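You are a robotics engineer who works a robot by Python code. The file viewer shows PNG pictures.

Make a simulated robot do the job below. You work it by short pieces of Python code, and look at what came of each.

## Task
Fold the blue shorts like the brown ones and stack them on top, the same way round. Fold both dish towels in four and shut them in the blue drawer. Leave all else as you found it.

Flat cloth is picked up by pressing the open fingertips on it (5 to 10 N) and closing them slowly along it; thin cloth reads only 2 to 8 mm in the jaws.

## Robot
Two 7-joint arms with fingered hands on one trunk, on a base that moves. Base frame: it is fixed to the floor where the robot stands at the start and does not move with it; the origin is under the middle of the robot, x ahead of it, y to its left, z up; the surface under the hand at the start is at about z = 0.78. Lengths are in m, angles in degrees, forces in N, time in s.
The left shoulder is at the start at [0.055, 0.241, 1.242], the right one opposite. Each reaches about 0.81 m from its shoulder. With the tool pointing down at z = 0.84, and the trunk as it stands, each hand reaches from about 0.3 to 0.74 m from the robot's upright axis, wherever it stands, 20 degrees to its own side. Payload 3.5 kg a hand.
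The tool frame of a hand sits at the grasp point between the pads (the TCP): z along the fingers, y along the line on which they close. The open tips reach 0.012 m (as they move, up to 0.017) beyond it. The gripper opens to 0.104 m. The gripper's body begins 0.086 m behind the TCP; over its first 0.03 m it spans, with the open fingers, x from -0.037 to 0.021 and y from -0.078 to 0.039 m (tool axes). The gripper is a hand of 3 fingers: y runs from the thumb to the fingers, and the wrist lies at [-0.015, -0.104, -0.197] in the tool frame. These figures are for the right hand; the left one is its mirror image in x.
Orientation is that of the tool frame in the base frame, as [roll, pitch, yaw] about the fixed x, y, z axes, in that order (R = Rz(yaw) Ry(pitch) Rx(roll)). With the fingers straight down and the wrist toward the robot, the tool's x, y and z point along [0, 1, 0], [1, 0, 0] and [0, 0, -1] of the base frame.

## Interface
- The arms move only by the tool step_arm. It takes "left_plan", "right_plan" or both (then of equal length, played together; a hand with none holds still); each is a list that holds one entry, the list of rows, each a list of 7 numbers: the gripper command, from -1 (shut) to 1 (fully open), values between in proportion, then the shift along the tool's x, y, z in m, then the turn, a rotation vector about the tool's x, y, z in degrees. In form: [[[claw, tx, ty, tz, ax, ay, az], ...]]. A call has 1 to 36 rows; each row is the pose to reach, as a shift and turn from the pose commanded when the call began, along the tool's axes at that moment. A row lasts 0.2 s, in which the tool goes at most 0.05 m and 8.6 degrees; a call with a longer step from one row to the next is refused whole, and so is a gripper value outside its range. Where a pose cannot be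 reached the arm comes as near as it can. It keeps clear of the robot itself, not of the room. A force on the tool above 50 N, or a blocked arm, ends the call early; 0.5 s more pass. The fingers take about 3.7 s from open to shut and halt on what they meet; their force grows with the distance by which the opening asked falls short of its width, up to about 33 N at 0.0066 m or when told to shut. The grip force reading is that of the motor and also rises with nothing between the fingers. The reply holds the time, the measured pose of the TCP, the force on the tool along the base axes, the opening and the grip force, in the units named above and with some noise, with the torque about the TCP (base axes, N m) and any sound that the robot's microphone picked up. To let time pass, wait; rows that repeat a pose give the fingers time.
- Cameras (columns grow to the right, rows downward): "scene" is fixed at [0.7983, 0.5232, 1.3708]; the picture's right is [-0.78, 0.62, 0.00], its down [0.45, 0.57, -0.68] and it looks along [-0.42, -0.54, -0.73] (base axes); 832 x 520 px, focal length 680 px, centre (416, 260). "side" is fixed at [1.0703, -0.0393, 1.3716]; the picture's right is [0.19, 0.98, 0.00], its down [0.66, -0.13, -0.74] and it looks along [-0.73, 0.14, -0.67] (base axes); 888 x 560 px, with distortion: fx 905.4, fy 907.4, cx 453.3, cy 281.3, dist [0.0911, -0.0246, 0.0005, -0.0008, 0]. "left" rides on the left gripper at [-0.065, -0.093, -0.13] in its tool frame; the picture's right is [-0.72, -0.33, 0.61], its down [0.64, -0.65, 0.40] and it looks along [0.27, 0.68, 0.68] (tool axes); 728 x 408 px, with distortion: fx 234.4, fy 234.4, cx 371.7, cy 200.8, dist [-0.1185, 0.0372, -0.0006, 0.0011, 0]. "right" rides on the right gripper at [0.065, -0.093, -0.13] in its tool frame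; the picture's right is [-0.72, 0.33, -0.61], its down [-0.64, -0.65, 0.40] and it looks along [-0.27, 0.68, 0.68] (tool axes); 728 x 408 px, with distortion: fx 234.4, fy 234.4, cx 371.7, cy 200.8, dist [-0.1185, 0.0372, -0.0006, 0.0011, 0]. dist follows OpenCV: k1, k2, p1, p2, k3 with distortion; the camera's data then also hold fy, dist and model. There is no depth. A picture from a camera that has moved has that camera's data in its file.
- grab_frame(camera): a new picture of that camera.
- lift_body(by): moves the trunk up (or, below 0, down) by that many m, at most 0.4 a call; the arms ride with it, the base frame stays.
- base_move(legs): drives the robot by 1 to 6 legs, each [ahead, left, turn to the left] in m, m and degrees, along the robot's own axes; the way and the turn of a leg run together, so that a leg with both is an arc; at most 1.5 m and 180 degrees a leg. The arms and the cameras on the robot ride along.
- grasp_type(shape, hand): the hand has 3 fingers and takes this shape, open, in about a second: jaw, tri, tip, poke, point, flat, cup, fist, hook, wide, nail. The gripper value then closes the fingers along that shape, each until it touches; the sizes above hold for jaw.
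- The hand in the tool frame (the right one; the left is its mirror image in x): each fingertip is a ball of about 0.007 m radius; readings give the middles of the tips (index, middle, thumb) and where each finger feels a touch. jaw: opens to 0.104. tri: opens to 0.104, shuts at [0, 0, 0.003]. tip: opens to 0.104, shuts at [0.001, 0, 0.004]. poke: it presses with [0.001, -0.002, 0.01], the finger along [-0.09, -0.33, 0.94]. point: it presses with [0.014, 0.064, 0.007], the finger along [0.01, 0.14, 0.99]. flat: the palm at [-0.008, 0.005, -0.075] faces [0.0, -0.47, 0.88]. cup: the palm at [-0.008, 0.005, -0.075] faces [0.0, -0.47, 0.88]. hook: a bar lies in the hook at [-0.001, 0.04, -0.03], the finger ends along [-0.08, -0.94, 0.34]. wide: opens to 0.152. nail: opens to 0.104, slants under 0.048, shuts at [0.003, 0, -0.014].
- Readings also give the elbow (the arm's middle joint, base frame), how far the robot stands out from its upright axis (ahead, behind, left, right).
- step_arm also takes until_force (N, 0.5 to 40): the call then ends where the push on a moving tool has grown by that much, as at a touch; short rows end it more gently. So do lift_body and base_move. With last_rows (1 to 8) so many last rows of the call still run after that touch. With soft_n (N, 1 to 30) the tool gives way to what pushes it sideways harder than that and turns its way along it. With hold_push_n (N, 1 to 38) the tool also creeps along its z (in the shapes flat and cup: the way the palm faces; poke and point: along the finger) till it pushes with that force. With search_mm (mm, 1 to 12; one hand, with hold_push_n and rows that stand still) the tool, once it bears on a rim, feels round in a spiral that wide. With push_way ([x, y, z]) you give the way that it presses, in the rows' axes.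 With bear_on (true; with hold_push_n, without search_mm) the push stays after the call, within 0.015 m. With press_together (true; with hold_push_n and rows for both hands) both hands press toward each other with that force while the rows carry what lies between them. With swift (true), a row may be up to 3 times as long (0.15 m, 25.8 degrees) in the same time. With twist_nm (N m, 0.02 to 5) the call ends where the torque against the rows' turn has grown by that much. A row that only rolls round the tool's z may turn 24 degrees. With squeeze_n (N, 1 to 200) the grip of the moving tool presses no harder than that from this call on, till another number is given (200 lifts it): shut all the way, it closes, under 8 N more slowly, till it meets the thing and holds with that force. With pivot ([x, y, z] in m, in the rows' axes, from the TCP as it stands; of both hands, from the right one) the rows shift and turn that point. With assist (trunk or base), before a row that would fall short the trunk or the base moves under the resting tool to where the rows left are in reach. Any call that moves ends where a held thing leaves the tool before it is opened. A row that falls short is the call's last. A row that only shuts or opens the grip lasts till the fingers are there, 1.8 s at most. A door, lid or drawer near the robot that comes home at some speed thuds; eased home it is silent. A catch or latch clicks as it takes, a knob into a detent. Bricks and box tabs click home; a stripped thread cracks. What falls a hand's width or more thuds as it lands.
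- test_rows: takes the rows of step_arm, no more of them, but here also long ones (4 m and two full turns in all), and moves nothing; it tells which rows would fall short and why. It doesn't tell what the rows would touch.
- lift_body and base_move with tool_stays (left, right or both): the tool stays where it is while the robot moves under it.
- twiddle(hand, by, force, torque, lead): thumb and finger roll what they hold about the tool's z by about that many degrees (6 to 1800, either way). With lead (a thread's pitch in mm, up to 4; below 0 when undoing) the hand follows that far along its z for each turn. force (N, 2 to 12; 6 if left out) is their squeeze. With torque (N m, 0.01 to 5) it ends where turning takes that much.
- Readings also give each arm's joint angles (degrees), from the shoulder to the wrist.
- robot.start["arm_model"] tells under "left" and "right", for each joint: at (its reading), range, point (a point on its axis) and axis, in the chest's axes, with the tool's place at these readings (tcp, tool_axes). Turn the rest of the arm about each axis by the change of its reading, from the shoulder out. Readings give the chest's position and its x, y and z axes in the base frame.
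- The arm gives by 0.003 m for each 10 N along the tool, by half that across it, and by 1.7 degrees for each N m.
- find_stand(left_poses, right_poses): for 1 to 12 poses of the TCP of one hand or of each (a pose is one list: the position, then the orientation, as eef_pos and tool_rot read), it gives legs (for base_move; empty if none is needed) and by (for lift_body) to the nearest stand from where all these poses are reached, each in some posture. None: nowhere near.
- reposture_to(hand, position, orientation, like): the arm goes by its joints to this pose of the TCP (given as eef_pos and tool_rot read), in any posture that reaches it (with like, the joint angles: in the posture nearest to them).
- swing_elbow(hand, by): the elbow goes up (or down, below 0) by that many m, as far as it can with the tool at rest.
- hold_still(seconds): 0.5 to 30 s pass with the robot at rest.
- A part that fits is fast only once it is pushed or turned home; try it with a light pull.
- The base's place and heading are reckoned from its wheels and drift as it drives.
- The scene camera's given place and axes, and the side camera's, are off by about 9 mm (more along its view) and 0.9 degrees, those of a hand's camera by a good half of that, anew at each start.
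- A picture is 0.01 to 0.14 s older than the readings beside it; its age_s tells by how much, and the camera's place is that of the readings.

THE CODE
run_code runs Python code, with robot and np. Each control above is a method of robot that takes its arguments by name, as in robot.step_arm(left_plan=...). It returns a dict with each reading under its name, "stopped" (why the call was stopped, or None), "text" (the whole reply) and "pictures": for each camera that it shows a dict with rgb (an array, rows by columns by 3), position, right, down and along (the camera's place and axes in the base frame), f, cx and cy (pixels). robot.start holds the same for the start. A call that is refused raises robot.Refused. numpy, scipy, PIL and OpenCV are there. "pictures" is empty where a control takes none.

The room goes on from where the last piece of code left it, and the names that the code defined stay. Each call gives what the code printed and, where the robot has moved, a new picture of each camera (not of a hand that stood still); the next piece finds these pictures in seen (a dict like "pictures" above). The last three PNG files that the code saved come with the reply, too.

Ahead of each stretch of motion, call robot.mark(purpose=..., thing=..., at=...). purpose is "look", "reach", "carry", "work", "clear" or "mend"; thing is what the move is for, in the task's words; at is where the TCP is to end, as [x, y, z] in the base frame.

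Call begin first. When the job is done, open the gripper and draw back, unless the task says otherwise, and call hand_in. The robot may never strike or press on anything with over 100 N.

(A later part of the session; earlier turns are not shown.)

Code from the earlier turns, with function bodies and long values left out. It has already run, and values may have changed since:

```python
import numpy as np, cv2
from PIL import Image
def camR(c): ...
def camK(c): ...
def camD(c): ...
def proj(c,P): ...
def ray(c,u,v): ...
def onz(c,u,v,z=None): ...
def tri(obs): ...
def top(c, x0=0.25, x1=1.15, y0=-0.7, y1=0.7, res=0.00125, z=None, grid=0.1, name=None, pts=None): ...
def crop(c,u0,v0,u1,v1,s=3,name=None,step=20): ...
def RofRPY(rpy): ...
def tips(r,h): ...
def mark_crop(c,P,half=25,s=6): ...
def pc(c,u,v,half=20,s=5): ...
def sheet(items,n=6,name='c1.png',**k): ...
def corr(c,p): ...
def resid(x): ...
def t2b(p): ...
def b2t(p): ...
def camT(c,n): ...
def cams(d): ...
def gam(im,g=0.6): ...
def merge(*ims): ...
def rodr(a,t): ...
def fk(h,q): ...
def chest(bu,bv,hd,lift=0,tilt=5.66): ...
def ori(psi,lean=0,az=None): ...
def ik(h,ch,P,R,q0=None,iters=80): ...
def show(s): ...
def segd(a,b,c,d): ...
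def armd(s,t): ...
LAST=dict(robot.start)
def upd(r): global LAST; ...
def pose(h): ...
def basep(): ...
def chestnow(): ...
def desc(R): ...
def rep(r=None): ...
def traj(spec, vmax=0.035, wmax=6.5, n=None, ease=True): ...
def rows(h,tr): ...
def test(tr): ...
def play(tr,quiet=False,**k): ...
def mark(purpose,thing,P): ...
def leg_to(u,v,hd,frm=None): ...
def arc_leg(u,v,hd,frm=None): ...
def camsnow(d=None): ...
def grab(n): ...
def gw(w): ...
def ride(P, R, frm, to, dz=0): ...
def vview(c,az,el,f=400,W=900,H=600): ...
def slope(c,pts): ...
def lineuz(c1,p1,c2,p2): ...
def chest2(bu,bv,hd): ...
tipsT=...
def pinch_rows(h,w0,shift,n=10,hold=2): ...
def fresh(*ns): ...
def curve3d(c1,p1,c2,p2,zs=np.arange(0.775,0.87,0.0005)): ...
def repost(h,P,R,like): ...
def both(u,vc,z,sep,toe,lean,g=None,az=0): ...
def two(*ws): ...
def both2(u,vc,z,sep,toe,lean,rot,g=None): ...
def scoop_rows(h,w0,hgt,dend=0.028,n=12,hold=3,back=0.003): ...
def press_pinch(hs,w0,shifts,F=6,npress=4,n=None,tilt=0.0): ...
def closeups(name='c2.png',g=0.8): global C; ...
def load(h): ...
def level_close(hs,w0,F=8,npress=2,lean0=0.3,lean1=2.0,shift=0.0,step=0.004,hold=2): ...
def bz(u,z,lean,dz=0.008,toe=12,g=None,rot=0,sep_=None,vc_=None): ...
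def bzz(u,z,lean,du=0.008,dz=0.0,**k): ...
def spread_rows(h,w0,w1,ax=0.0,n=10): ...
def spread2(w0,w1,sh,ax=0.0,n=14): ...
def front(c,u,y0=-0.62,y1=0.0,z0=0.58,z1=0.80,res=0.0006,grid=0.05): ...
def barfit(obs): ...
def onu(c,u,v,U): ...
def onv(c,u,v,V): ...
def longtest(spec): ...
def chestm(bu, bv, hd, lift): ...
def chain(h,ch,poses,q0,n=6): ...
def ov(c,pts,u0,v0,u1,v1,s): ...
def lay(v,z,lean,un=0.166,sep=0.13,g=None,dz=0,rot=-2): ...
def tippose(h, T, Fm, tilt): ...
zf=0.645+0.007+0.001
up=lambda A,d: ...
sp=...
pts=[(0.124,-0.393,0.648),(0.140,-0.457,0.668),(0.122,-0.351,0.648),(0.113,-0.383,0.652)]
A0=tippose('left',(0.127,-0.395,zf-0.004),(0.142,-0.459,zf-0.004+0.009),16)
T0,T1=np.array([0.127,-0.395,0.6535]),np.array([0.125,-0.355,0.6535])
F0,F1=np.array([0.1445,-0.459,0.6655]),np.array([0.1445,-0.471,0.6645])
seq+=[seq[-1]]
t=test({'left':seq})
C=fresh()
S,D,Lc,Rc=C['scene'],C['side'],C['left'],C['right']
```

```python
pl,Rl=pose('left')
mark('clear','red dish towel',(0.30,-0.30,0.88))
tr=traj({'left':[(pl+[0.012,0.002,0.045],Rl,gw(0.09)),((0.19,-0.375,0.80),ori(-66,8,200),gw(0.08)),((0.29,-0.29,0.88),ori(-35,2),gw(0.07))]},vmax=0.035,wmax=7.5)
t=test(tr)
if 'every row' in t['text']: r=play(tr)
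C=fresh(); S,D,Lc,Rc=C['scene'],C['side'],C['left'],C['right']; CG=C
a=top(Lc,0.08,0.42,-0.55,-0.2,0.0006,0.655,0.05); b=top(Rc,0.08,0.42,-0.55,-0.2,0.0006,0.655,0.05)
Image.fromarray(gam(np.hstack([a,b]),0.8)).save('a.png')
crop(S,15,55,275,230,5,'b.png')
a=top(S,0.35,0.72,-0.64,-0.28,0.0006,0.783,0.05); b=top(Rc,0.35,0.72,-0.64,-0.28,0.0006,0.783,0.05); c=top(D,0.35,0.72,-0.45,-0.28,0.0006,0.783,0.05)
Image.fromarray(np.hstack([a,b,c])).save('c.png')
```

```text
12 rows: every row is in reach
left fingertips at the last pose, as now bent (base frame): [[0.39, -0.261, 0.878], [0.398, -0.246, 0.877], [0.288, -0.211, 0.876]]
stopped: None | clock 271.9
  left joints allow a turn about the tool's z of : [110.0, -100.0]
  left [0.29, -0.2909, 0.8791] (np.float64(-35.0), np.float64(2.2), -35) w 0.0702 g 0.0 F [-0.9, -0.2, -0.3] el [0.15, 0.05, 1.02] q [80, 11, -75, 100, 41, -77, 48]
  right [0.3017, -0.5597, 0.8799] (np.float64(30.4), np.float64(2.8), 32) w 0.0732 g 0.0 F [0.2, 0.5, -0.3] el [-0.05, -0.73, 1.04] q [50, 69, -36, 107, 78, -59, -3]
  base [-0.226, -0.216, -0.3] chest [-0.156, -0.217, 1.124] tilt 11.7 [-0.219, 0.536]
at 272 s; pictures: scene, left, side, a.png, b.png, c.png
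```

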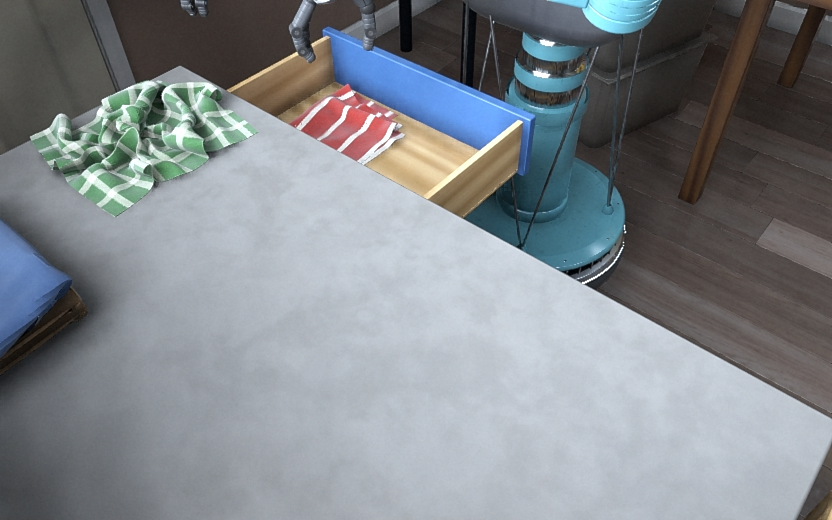

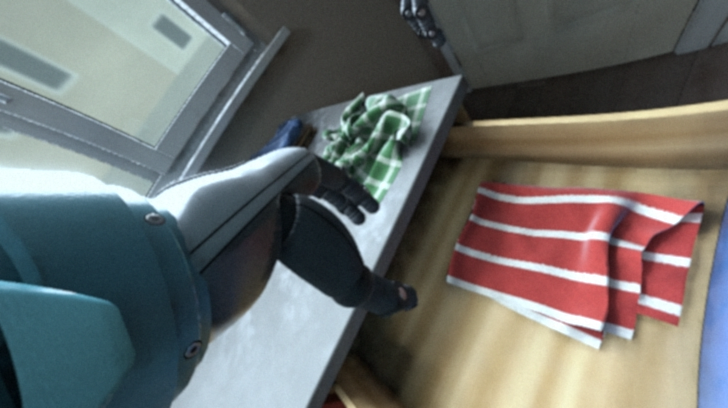

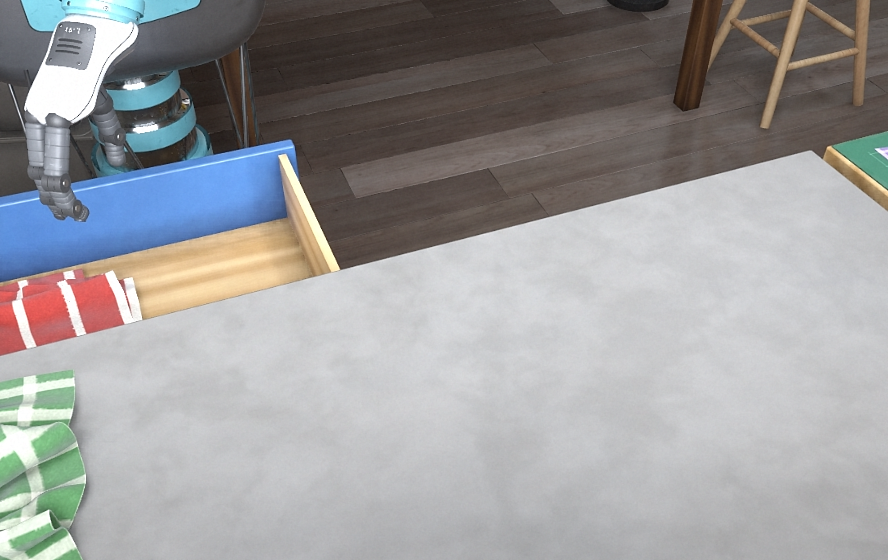

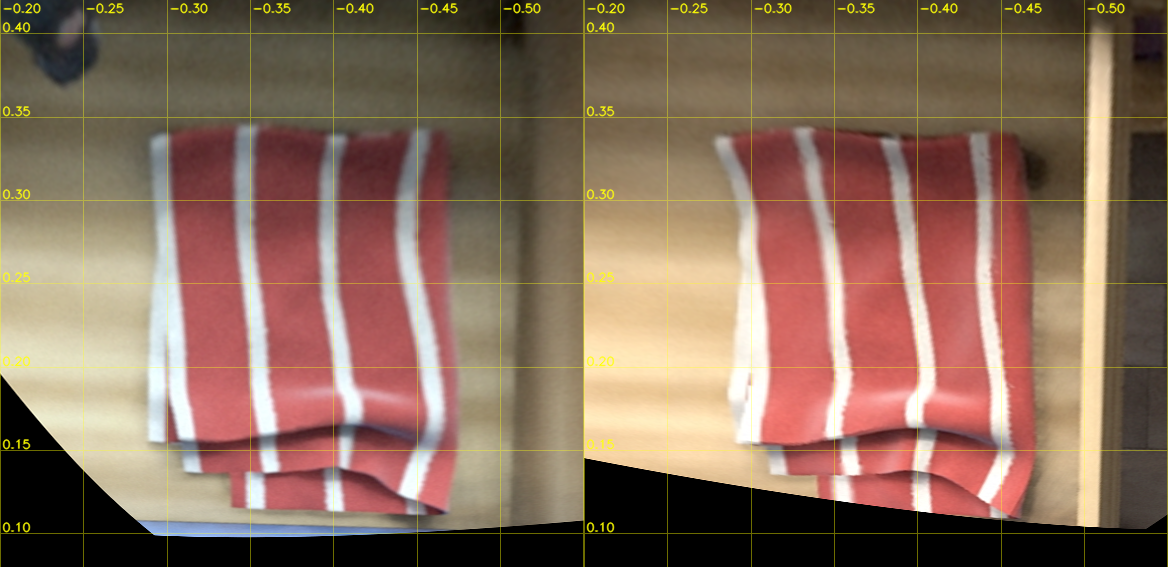

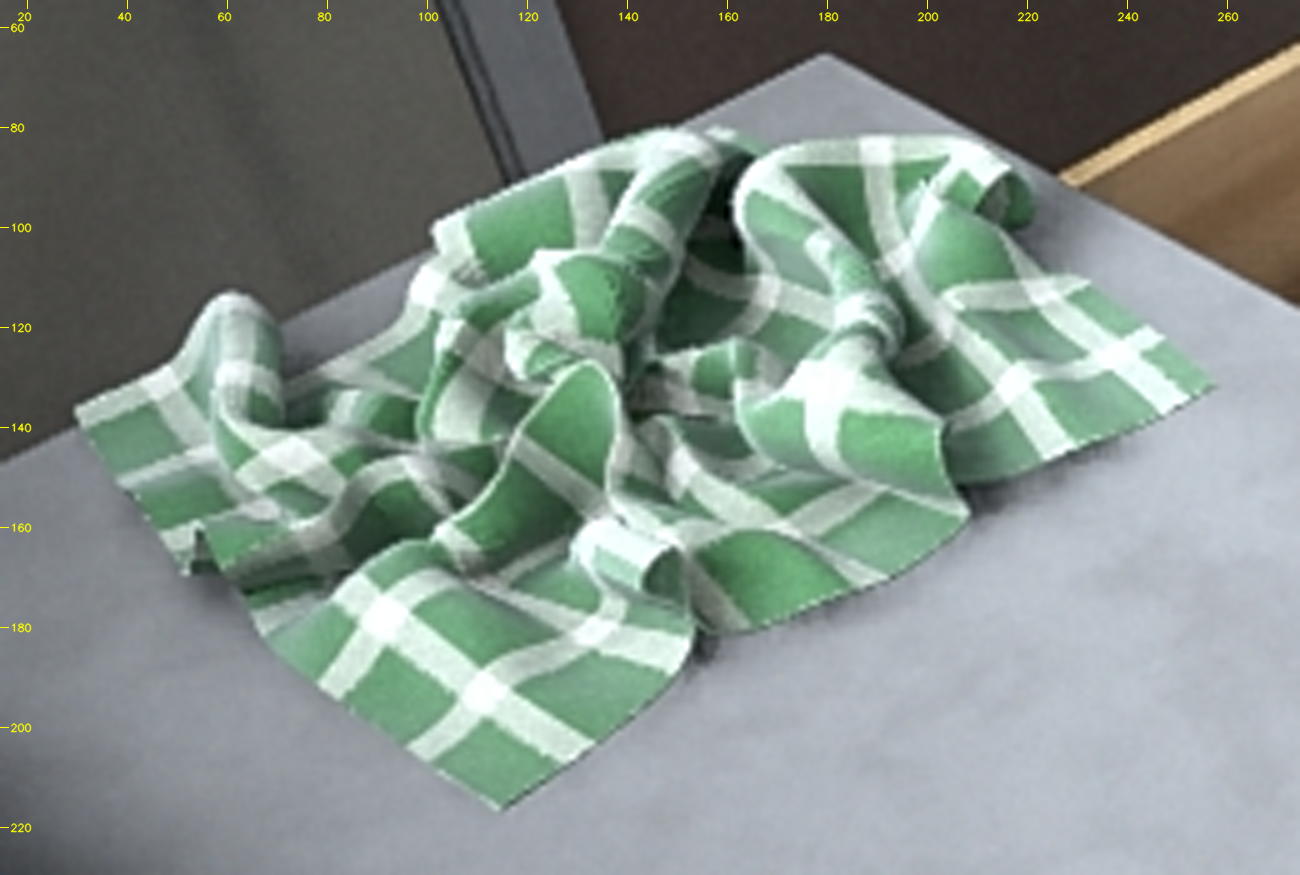

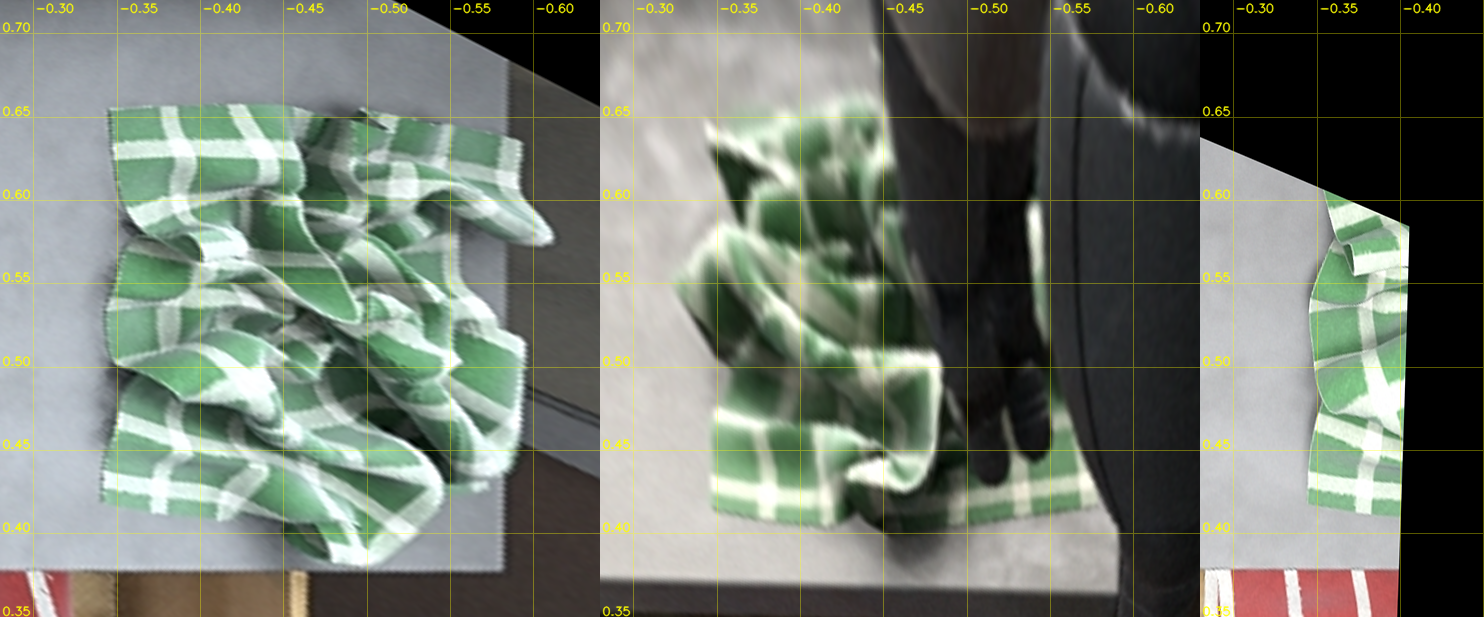

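```python
def fpose(h,Fm,psi,lean,w):
    R=ori(psi,lean); return np.array(Fm,float)-R@np.array([0.0025*(1 if h=='left' else -1),w/2+0.007,0.004]),R,gw(w)
qL=np.array(LAST['left_joint angles']); qR=np.array(LAST['right_joint angles'])
for St in ((-0.226,-0.216,0),(-0.22,-0.30,-8),(-0.22,-0.38,0),(-0.22,-0.45,0)):
    ch=chest2(*St); print('---',St)
    for h,q,v,ps in (('left',qL,-0.366,-12),('right',qR,-0.552,12)):
        W=[fpose(h,(0.457,v,0.788),ps,12,0.10)[:2],fpose(h,(0.385,v,0.788),ps,45,0.05)[:2],(np.array([0.37,v,0.785]),ori(ps,45)),(np.array([0.42,-0.458+(0.135 if h=='left' else -0.135),1.08]),ori(ps,35))]
        for s in chain(h,ch,W,q): print(h,show(s))
```

```text
--- (-0.226, -0.216, 0)
left err 0.000 q [74, -14, -80, 51, 15, -59, 66] el [0.12, -0.08, 0.99] wr [0.26, -0.31, 0.95]
left err 0.000 q [61, -8, -96, 64, -35, -67, 104] el [0.09, -0.05, 0.93] wr [0.15, -0.3, 0.83]
left err 0.000 q [63, -9, -95, 64, -34, -66, 102] el [0.09, -0.05, 0.93] wr [0.16, -0.31, 0.85]
left err 0.000 q [93, -2, -67, 84, 13, -79, 63] el [0.16, -0.01, 1.08] wr [0.23, -0.27, 1.18]
right err 0.000 q [46, 51, -39, 87, 49, -42, 13] el [-0.0, -0.68, 0.97] wr [0.26, -0.61, 0.95]
right err 0.000 q [10, 42, -13, 94, 15, -1, 25] el [-0.12, -0.65, 0.89] wr [0.15, -0.61, 0.83]
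right err 0.000 q [12, 43, -13, 96, 16, -4, 26] el [-0.11, -0.66, 0.89] wr [0.16, -0.61, 0.85]
right err 0.000 q [66, 66, -31, 100, 63, -47, 15] el [-0.01, -0.73, 1.06] wr [0.23, -0.65, 1.18]
--- (-0.22, -0.3, -8)
left err 0.000 q [69, 17, -77, 86, 13, -69, 70] el [0.16, -0.05, 0.96] wr [0.26, -0.31, 0.95]
left err 0.000 q [54, 18, -88, 92, -41, -72, 98] el [0.11, -0.04, 0.9] wr [0.15, -0.3, 0.83]
left err 0.000 q [56, 18, -86, 93, -38, -72, 96] el [0.12, -0.04, 0.91] wr [0.16, -0.31, 0.85]
left err 0.000 q [87, 24, -61, 109, 16, -86, 62] el [0.19, -0.02, 1.06] wr [0.23, -0.27, 1.18]
right err 0.000 q [54, 31, -47, 86, 34, -50, 21] el [0.01, -0.72, 0.93] wr [0.26, -0.61, 0.95]
right err 0.000 q [21, 27, -27, 95, -4, -11, 33] el [-0.12, -0.69, 0.85] wr [0.15, -0.61, 0.83]
right err 0.000 q [23, 28, -28, 96, -3, -14, 33] el [-0.1, -0.69, 0.86] wr [0.16, -0.61, 0.85]
right err 0.000 q [75, 43, -39, 102, 45, -57, 25] el [0.02, -0.77, 1.03] wr [0.23, -0.65, 1.18]
--- (-0.22, -0.38, 0)
left err 0.000 q [69, 19, -76, 87, 17, -63, 63] el [0.12, -0.07, 0.97] wr [0.26, -0.31, 0.95]
left err 0.000 q [49, 23, -81, 95, -44, -59, 94] el [0.05, -0.05, 0.89] wr [0.15, -0.3, 0.83]
left err 0.000 q [51, 22, -80, 96, -41, -59, 92] el [0.06, -0.05, 0.9] wr [0.16, -0.31, 0.85]
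left err 0.000 q [87, 27, -60, 109, 22, -77, 57] el [0.15, -0.03, 1.06] wr [0.23, -0.27, 1.18]
right err 0.000 q [49, 34, -46, 96, 23, -57, 35] el [0.04, -0.77, 0.92] wr [0.26, -0.61, 0.95]
right err 0.000 q [14, 26, -27, 104, -34, -21, 59] el [-0.09, -0.74, 0.85] wr [0.15, -0.61, 0.83]
right err 0.000 q [17, 28, -29, 105, -30, -24, 58] el [-0.08, -0.75, 0.85] wr [0.16, -0.61, 0.85]
right err 0.000 q [71, 45, -37, 114, 35, -67, 37] el [0.08, -0.82, 1.02] wr [0.23, -0.65, 1.18]
--- (-0.22, -0.45, 0)
left err 0.000 q [67, 30, -74, 93, 20, -59, 60] el [0.1, -0.08, 0.97] wr [0.26, -0.31, 0.95]
left err 0.000 q [42, 33, -71, 101, -47, -50, 93] el [0.01, -0.07, 0.89] wr [0.15, -0.3, 0.83]
left err 0.000 q [44, 33, -70, 102, -43, -51, 91] el [0.02, -0.07, 0.9] wr [0.16, -0.31, 0.85]
left err 0.000 q [86, 39, -58, 113, 28, -71, 54] el [0.11, -0.04, 1.07] wr [0.23, -0.27, 1.18]
right err 0.000 q [51, 25, -51, 94, 15, -62, 41] el [0.06, -0.8, 0.91] wr [0.26, -0.61, 0.95]
right err 0.000 q [21, 23, -41, 102, -45, -32, 70] el [-0.06, -0.79, 0.84] wr [0.15, -0.61, 0.83]
right err 0.000 q [24, 23, -42, 103, -40, -34, 67] el [-0.05, -0.79, 0.85] wr [0.16, -0.61, 0.85]
right err 0.000 q [72, 31, -38, 113, 25, -76, 39] el [0.11, -0.83, 1.01] wr [0.23, -0.65, 1.18]
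at 272 s; pictures: none, as the robot has not moved
```

```python
mark('reach','green dish towel',(0.40,-0.56,0.78))
r=upd(robot.base_move(legs=[arc_leg(-0.22,-0.37,0)],tool_stays='both')); rep(r)
PLp=fpose('left',(0.445,-0.362,0.845),-14,12,0.092); PRp=fpose('right',(0.447,-0.556,0.845),14,12,0.092)
tr=traj({'left':[PLp],'right':[PRp]},vmax=0.03); t=test(tr)
if 'every row' in t['text'] and not r['stopped']:
    r=play(tr)
C=fresh(); S,D,Lc,Rc=C['scene'],C['side'],C['left'],C['right']
a=top(Lc,0.32,0.56,-0.62,-0.30,0.0005,0.781,0.02); b=top(Rc,0.32,0.56,-0.62,-0.30,0.0005,0.781,0.02)
Image.fromarray(gam(np.hstack([a,b]),0.8)).save('a.png')
T=np.vstack([tipsT('left'),tipsT('right')])
Image.fromarray(ov(S,T,120,0,330,170,6)).save('b.png')
Image.fromarray(ov(D,T,0,220,160,460,4)).save('c.png')
```

```text
stopped: None | clock 275.4
  left [0.2911, -0.2926, 0.8793] (np.float64(-35.4), np.float64(2.2), -35) w 0.0702 g 0.1 F [-0.6, -0.6, -0.5] el [0.1, 0.04, 1.02] q [77, 40, -70, 118, 50, -70, 40]
  right [0.3026, -0.5617, 0.8795] (np.float64(30.5), np.float64(2.8), 33) w 0.0732 g 0.1 F [-0.1, 0.0, -0.3] el [0.03, -0.83, 0.99] q [57, 50, -44, 118, 54, -73, 22]
  base [-0.217, -0.373, -0.2] chest [-0.148, -0.371, 1.125] tilt 11.6 [-0.219, 0.535]
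6 rows: every row is in reach
left fingertips at the last pose, as now bent (base frame): [[0.494, -0.279, 0.843], [0.495, -0.262, 0.843], [0.411, -0.269, 0.826]]
right fingertips at the last pose, as now bent (base frame): [[0.532, -0.458, 0.843], [0.54, -0.474, 0.843], [0.46, -0.5, 0.826]]
stopped: None | clock 277.5
  left joints allow a turn about the tool's z of : [110.0, -110.0]
  right joints allow a turn about the tool's z of : [170.0, -130.0]
  left [0.3926, -0.351, 0.8378] (np.float64(-14.0), np.float64(12.1), -14) w 0.0918 g 0.0 F [-0.3, -0.6, -0.5] el [0.13, -0.05, 0.98] q [72, 20, -72, 94, 22, -70, 59]
  right [0.3949, -0.5658, 0.8379] (np.float64(14.3), np.float64(12.0), 13) w 0.0942 g 0.1 F [-0.4, -0.2, -0.5] el [0.05, -0.79, 0.95] q [53, 39, -45, 103, 32, -63, 32]
  base [-0.217, -0.373, -0.2] chest [-0.149, -0.37, 1.125] tilt 11.6 [-0.219, 0.535]
at 278 s; pictures: scene, right, left, side, a.png, b.png, c.png
```

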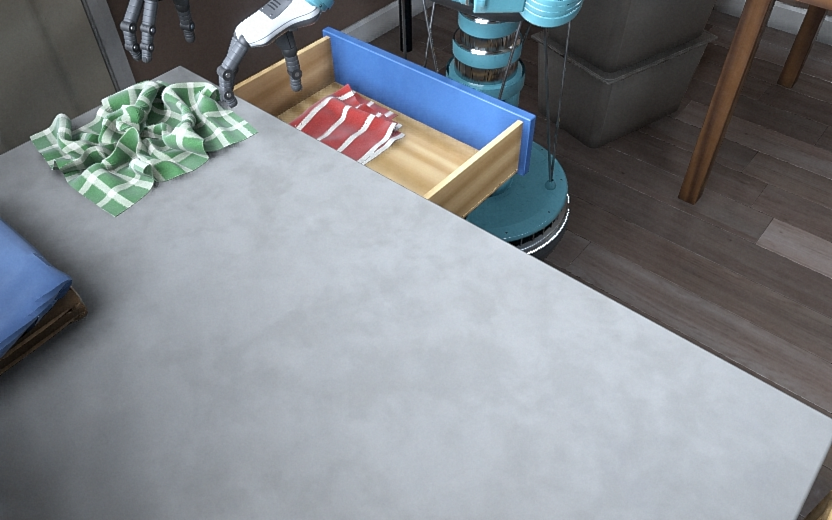

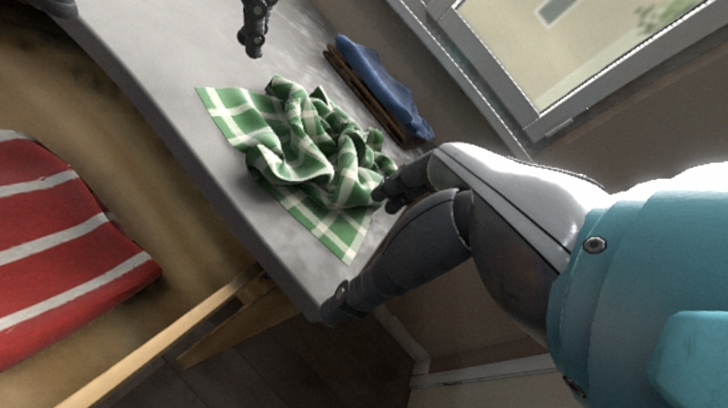

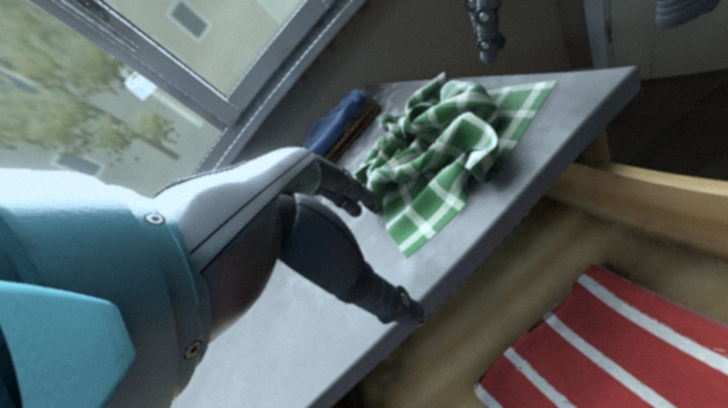

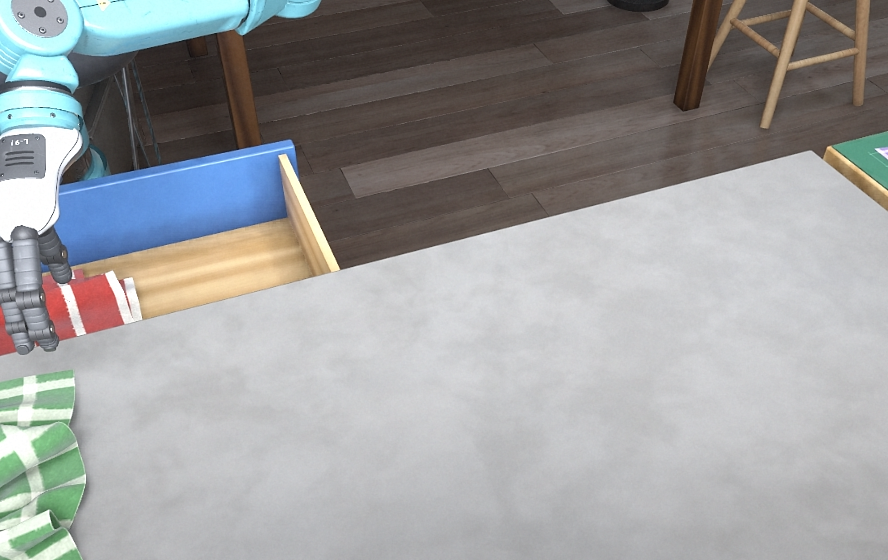

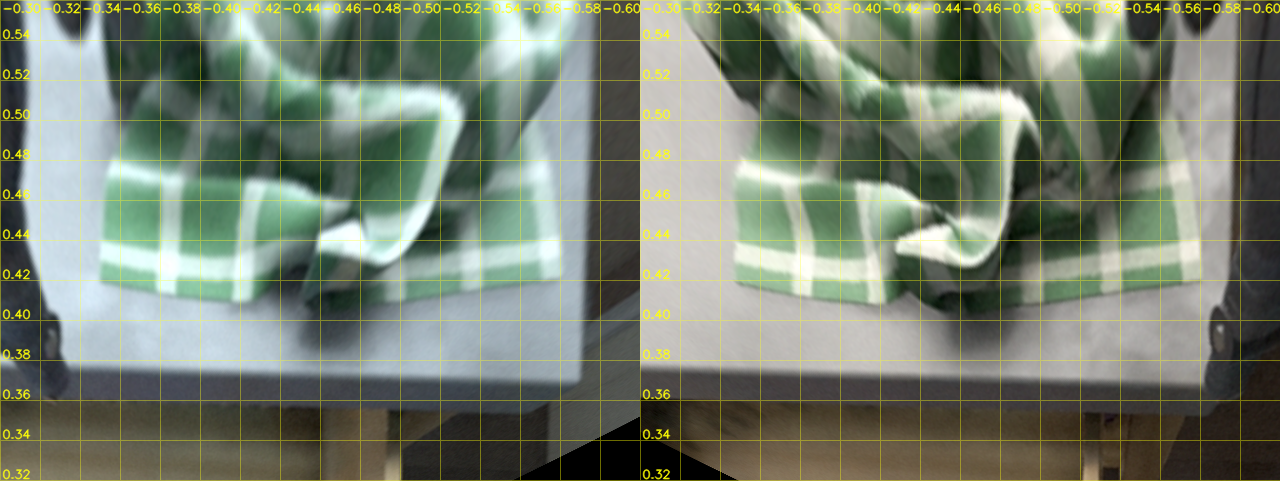

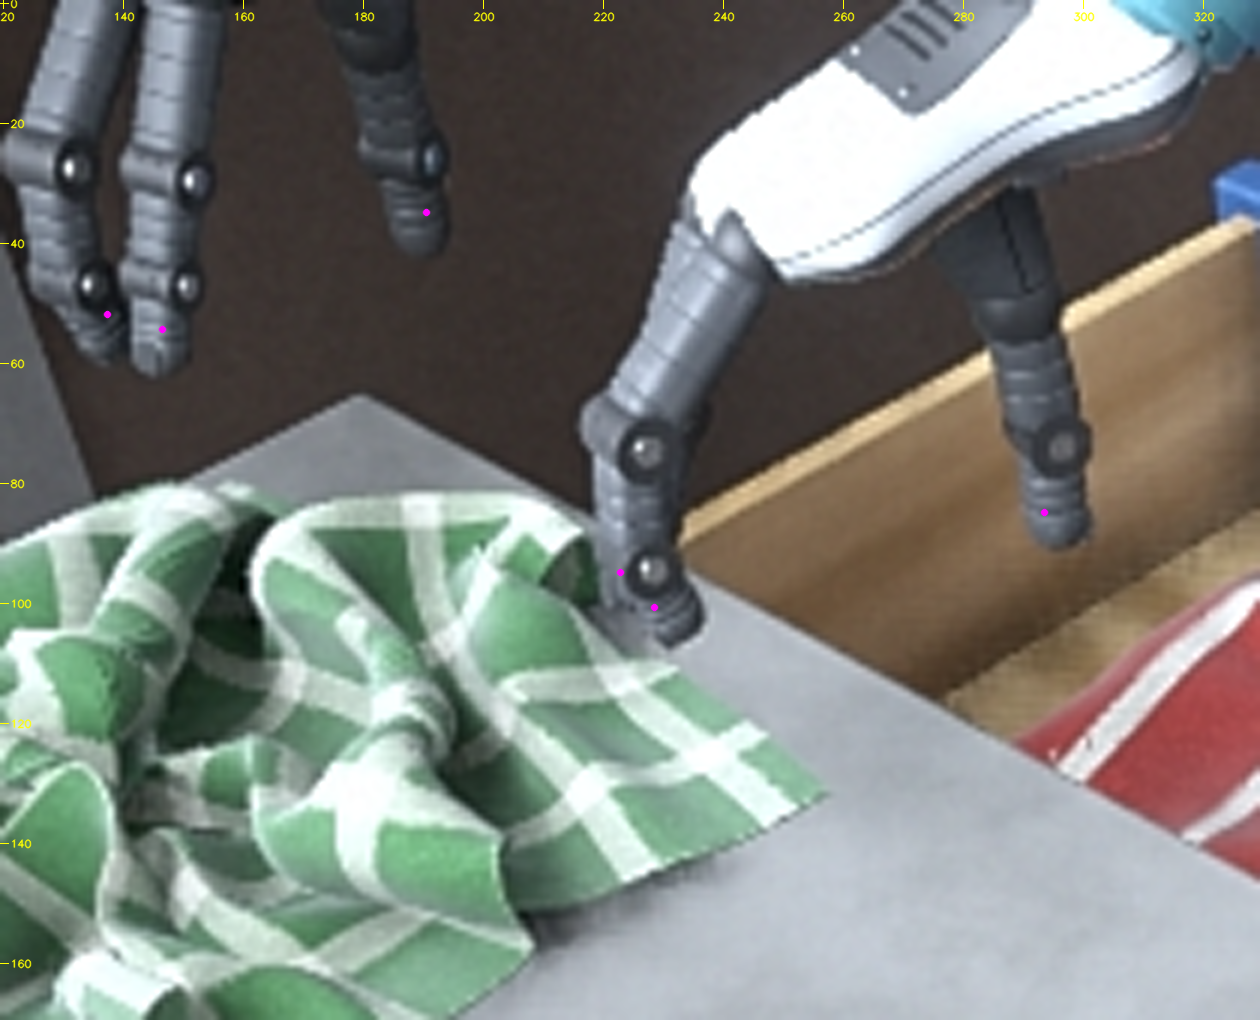

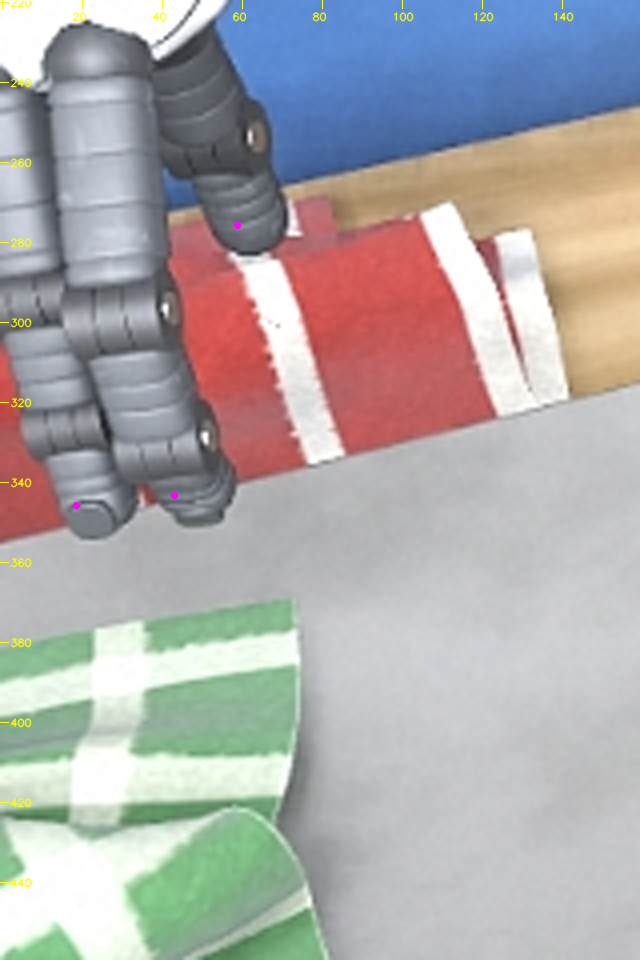

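```python
FL0=np.array([0.456,-0.372,0.7915]); FR0=np.array([0.457,-0.557,0.7915])
tr=traj({'left':[fpose('left',FL0+[0,0,0.018],-14,12,0.092),fpose('left',FL0,-14,12,0.092)],'right':[fpose('right',FR0+[0,0,0.018],14,12,0.092),fpose('right',FR0,14,12,0.092)]},vmax=0.016)
r=play(tr)
print(tipsT('left').round(4).tolist(),load('left'),tipsT('right').round(4).tolist(),load('right'))
n=14; fs=np.r_[0,0,0,np.arange(1,n+1)/n,1]
zc=0.7895
seq={'left':[fpose('left',(0.456-0.071*f,-0.372+0.004*f,zc),-14,12+30*f,0.092-0.04*f) for f in fs],
     'right':[fpose('right',(0.457-0.077*f,-0.557+0.001*f,zc),14,12+30*f,0.092-0.04*f) for f in fs]}
t=test(seq)
closeups()
```

```text
stopped: None | clock 278.9
  left joints allow a turn about the tool's z of : [50.0, -90.0]
  right joints allow a turn about the tool's z of : [140.0, -110.0]
  left [0.405, -0.3614, 0.7843] (np.float64(-14.0), np.float64(12.1), -14) w 0.0918 g 0.0 F [-0.4, -0.0, 0.1] el [0.12, -0.07, 0.96] q [68, 16, -75, 85, 17, -62, 60]
  right [0.4052, -0.5674, 0.7841] (np.float64(13.8), np.float64(11.8), 15) w 0.0942 g 0.1 F [-0.2, 0.2, 0.0] el [0.04, -0.78, 0.93] q [50, 37, -46, 95, 28, -55, 31]
  base [-0.217, -0.373, -0.2] chest [-0.149, -0.37, 1.125] tilt 11.6 [-0.219, 0.535]
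[[0.4548, -0.3798, 0.7916], [0.4586, -0.364, 0.7917], [0.3544, -0.3488, 0.7703]] ([-0.1, -0.4, -0.2], [-0.05, 0.004, -0.009], 'cop y 0.276 x 0.023') [[0.4548, -0.5481, 0.791], [0.4591, -0.5656, 0.7907], [0.3549, -0.5799, 0.7697]] ([0.3, -0.1, -0.0], [0.004, -0.035, 0.013], 'cop y -0.200 x -1.874')
18 rows: every row is in reach
left fingertips at the last pose, as now bent (base frame): [[0.462, -0.299, 0.804], [0.463, -0.282, 0.803], [0.382, -0.29, 0.733]]
right fingertips at the last pose, as now bent (base frame): [[0.49, -0.461, 0.803], [0.498, -0.476, 0.803], [0.421, -0.501, 0.732]]
at 279 s; pictures: scene, right, left, side, c2.png
```

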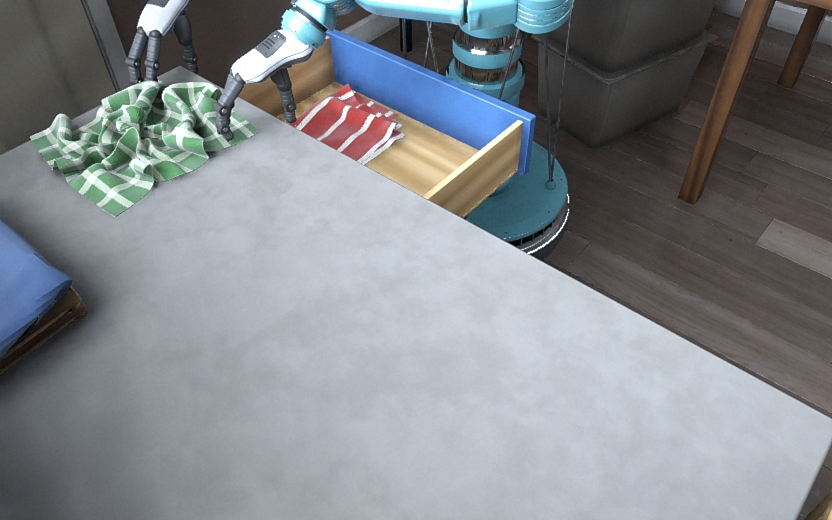

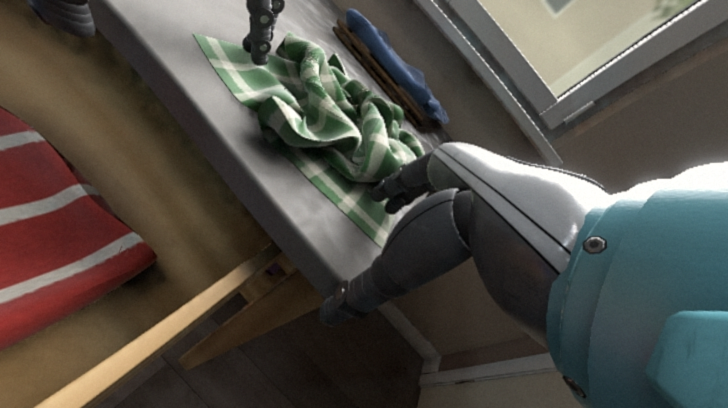

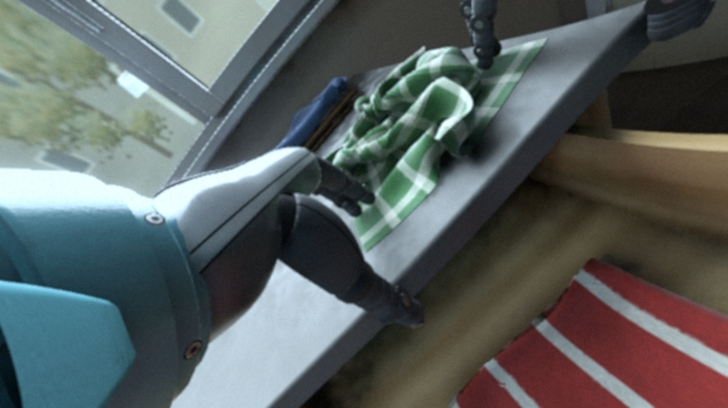

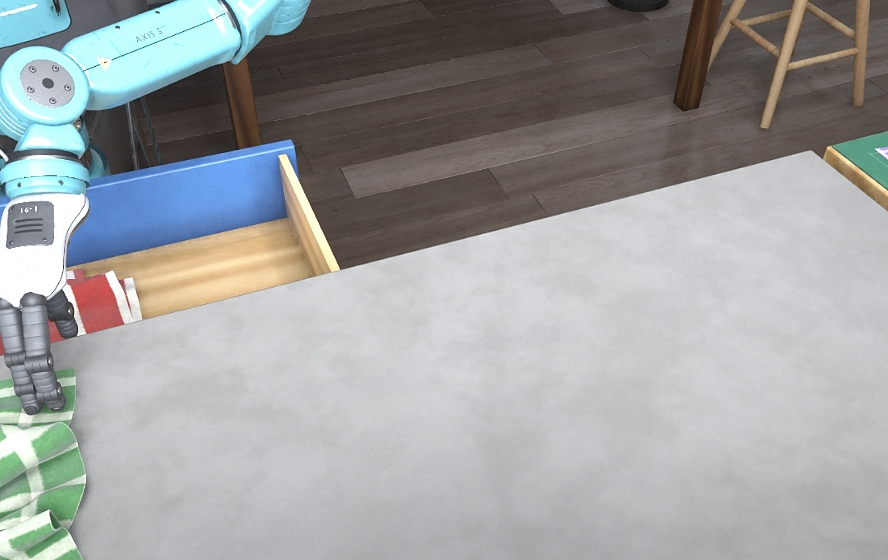

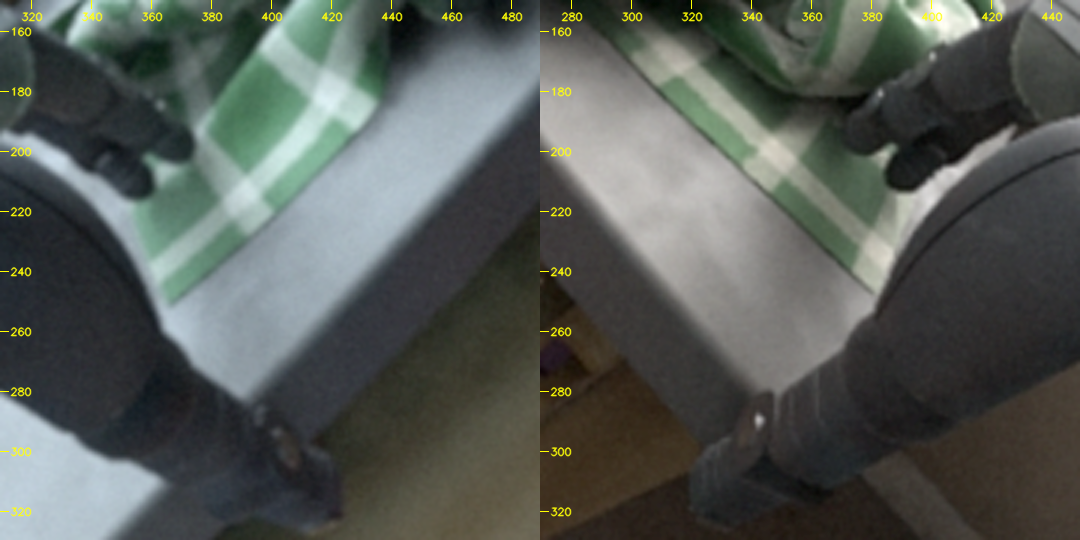

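```python
mark('reach','green dish towel',(0.365,-0.56,0.78))
seq={h:[(P,R,g) for P,R,g in s] for h,s in seq.items()}
r=play(seq,hold_push_n=4)
print(tipsT('left').round(4).tolist(),load('left'),'\n',tipsT('right').round(4).tolist(),load('right'))
closeups()
crop(C['scene'],150,20,330,170,6,'b.png')
```

```text
stopped: None | clock 283.0
  left joints allow a turn about the tool's z of : [330.0, -90.0]
  right joints allow a turn about the tool's z of : [40.0, -300.0]
  left [0.3616, -0.3655, 0.7661] (np.float64(-14.0), np.float64(42.4), -14) w 0.0534 g 0.0 F [-0.4, 0.6, 4.7] el [0.05, -0.05, 0.89] q [47, 21, -76, 94, -41, -55, 89]
  right [0.3563, -0.5597, 0.7674] (np.float64(14.3), np.float64(42.6), 14) w 0.0531 g 0.1 F [0.0, -0.8, 3.6] el [-0.09, -0.75, 0.85] q [14, 29, -25, 105, -20, -20, 48]
  base [-0.217, -0.373, -0.2] chest [-0.15, -0.37, 1.125] tilt 11.6 [-0.219, 0.535]
[[0.3877, -0.3788, 0.7876], [0.3938, -0.3609, 0.7882], [0.3418, -0.3597, 0.7436]] ([0.5, 2.8, -3.8], [-0.351, 0.029, -0.052], 'cop y 0.092 x 0.008') 
 [[0.3818, -0.5473, 0.7874], [0.386, -0.5637, 0.7883], [0.3338, -0.5658, 0.7425]] ([-0.8, 2.3, -2.8], [-0.175, 0.002, -0.011], 'cop y 0.063 x 0.001')
at 283 s; pictures: scene, right, left, side, c2.png, b.png
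```

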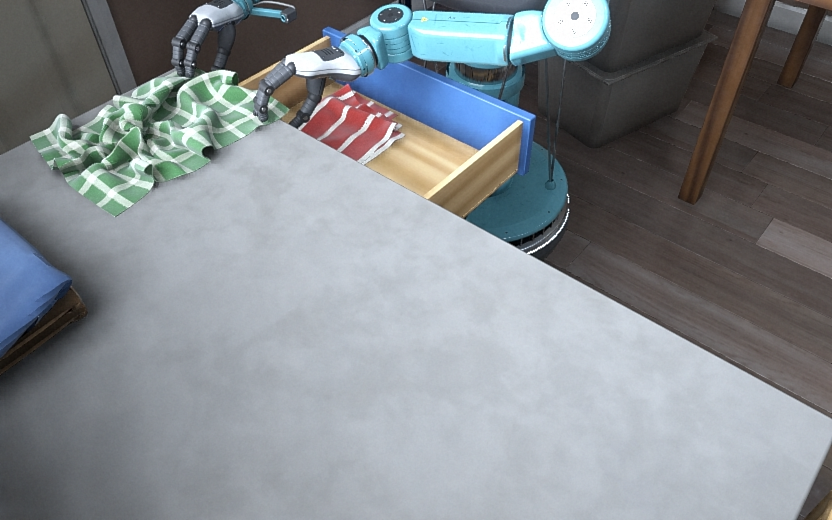

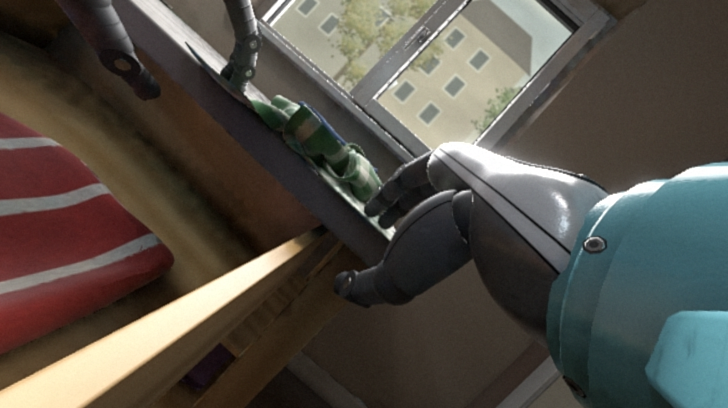

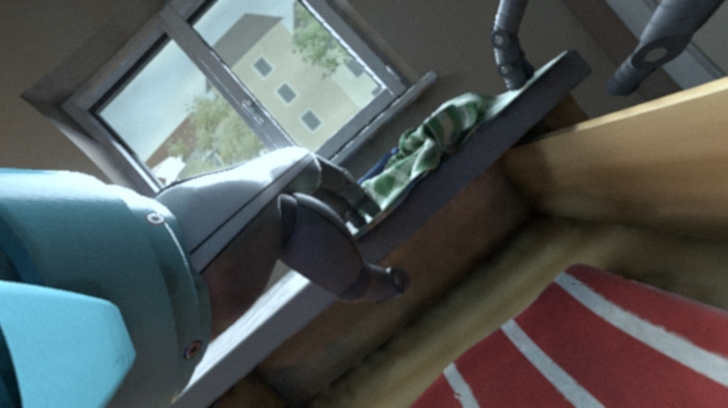

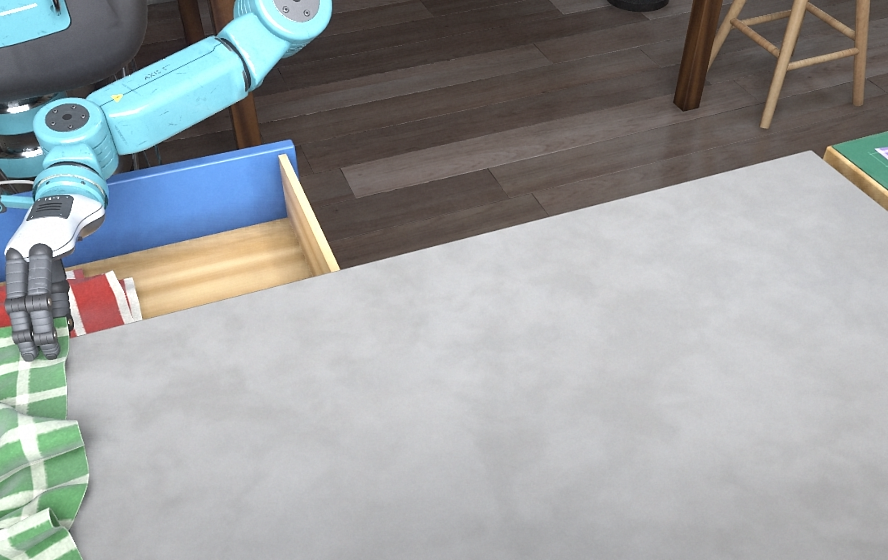

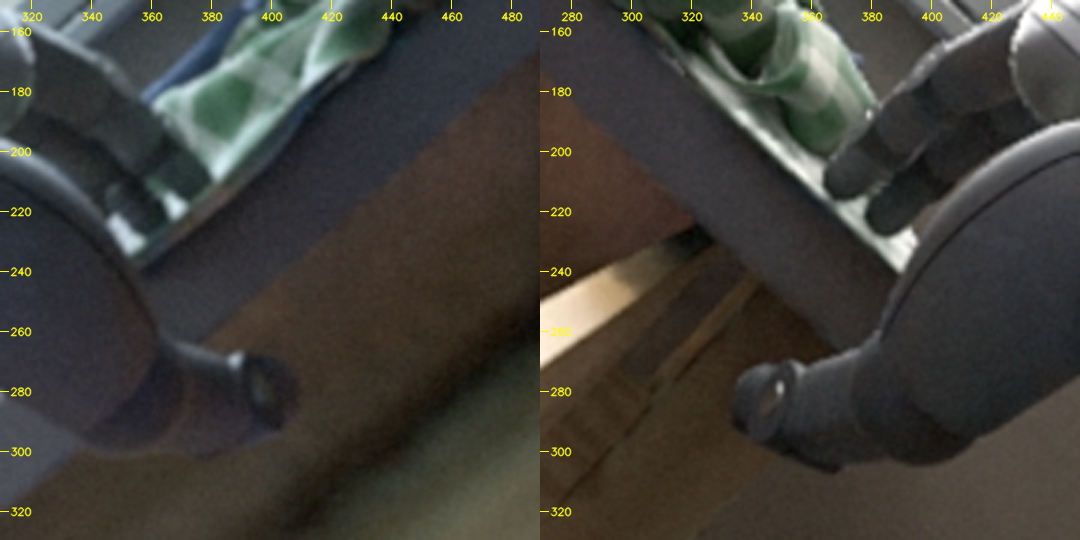

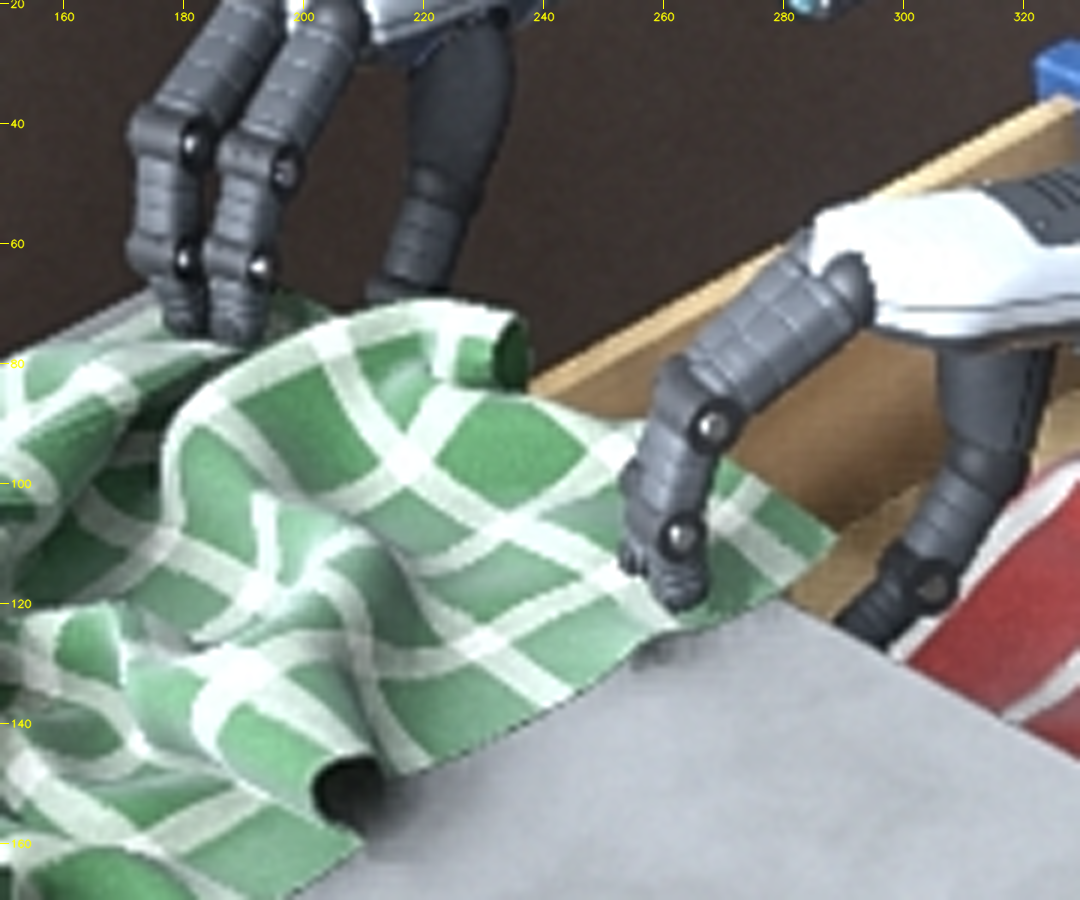

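```python
S,D,Lc,Rc=C['scene'],C['side'],C['left'],C['right']
print('left corner',tri([(S,288,109),(Rc,186,42)]),'right corner',onz(S,195,67,0.783))
seq={}
for h,ps,du in (('left',-14,-0.0195),('right',14,-0.0175)):
    T=tipsT(h); Fm=T[:2].mean(0); w0=LAST[h+'_width']; p,R=pose(h)
    off=p-fpose(h,Fm,ps,42.5,w0)[0]; L=[]
    n=14
    for i in range(1,n+1):
        f=i/n; w=w0*(1-f); e=min(1,i/11)
        P,Rr,g=fpose(h,Fm+[du*e,0,0.0005*e],ps,42.5,w); L.append((P+off,Rr,g))
    seq[h]=L+[L[-1]]*2
r=play(seq)
print(tipsT('left').round(4).tolist(),load('left'),'\n',tipsT('right').round(4).tolist(),load('right'))
print(LAST['left_fingertips'],LAST['right_fingertips'])
closeups()
crop(C['scene'],150,20,330,170,6,'b.png')
```

```text
left corner (array([ 0.35659725, -0.34436326,  0.78723339]), [0.0012206960993967212, 0.0012206960993967771]) right corner [ 0.36546081 -0.55649675  0.783     ]
stopped: None | clock 286.7
  left_mean force : [-0.81, -0.04, 2.24]
  right_mean force : [0.19, 0.16, 2.17]
  left joints allow a turn about the tool's z of : [330.0, -80.0]
  right joints allow a turn about the tool's z of : [40.0, -300.0]
  left [0.3604, -0.3708, 0.7832] (np.float64(-14.0), np.float64(42.3), -14) w 0.0015 g 33.3 F [-1.0, -1.4, 3.5] el [0.05, -0.05, 0.89] q [48, 21, -75, 97, -38, -57, 85]
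  right [0.3574, -0.5546, 0.7843] (np.float64(14.0), np.float64(42.3), 14) w 0.009 g 33.1 F [0.1, 0.7, 1.8] el [-0.09, -0.75, 0.86] q [16, 31, -27, 108, -17, -24, 47]
  base [-0.217, -0.373, -0.2] chest [-0.149, -0.37, 1.125] tilt 11.6 [-0.219, 0.535]
[[0.3717, -0.3802, 0.7881], [0.3736, -0.3633, 0.789], [0.3609, -0.3714, 0.7794]] ([-1.6, 1.9, -3.0], [-0.381, 0.064, -0.089], 'cop y 0.127 x 0.021') 
 [[0.3663, -0.5468, 0.7902], [0.3704, -0.5635, 0.7894], [0.3554, -0.5538, 0.7818]] ([0.6, 1.4, -1.1], [-0.175, -0.027, -0.012], 'cop y 0.155 x -0.024')
[[-0.0064, 0.0131, 0.0053], [0.0105, 0.012, 0.003], [-0.0004, -0.0021, 0.0032]] [[0.0054, 0.0117, 0.0027], [-0.0118, 0.0112, 0.0032], [0.0013, -0.003, 0.0006]]
at 287 s; pictures: scene, right, left, side, c2.png, b.png
```

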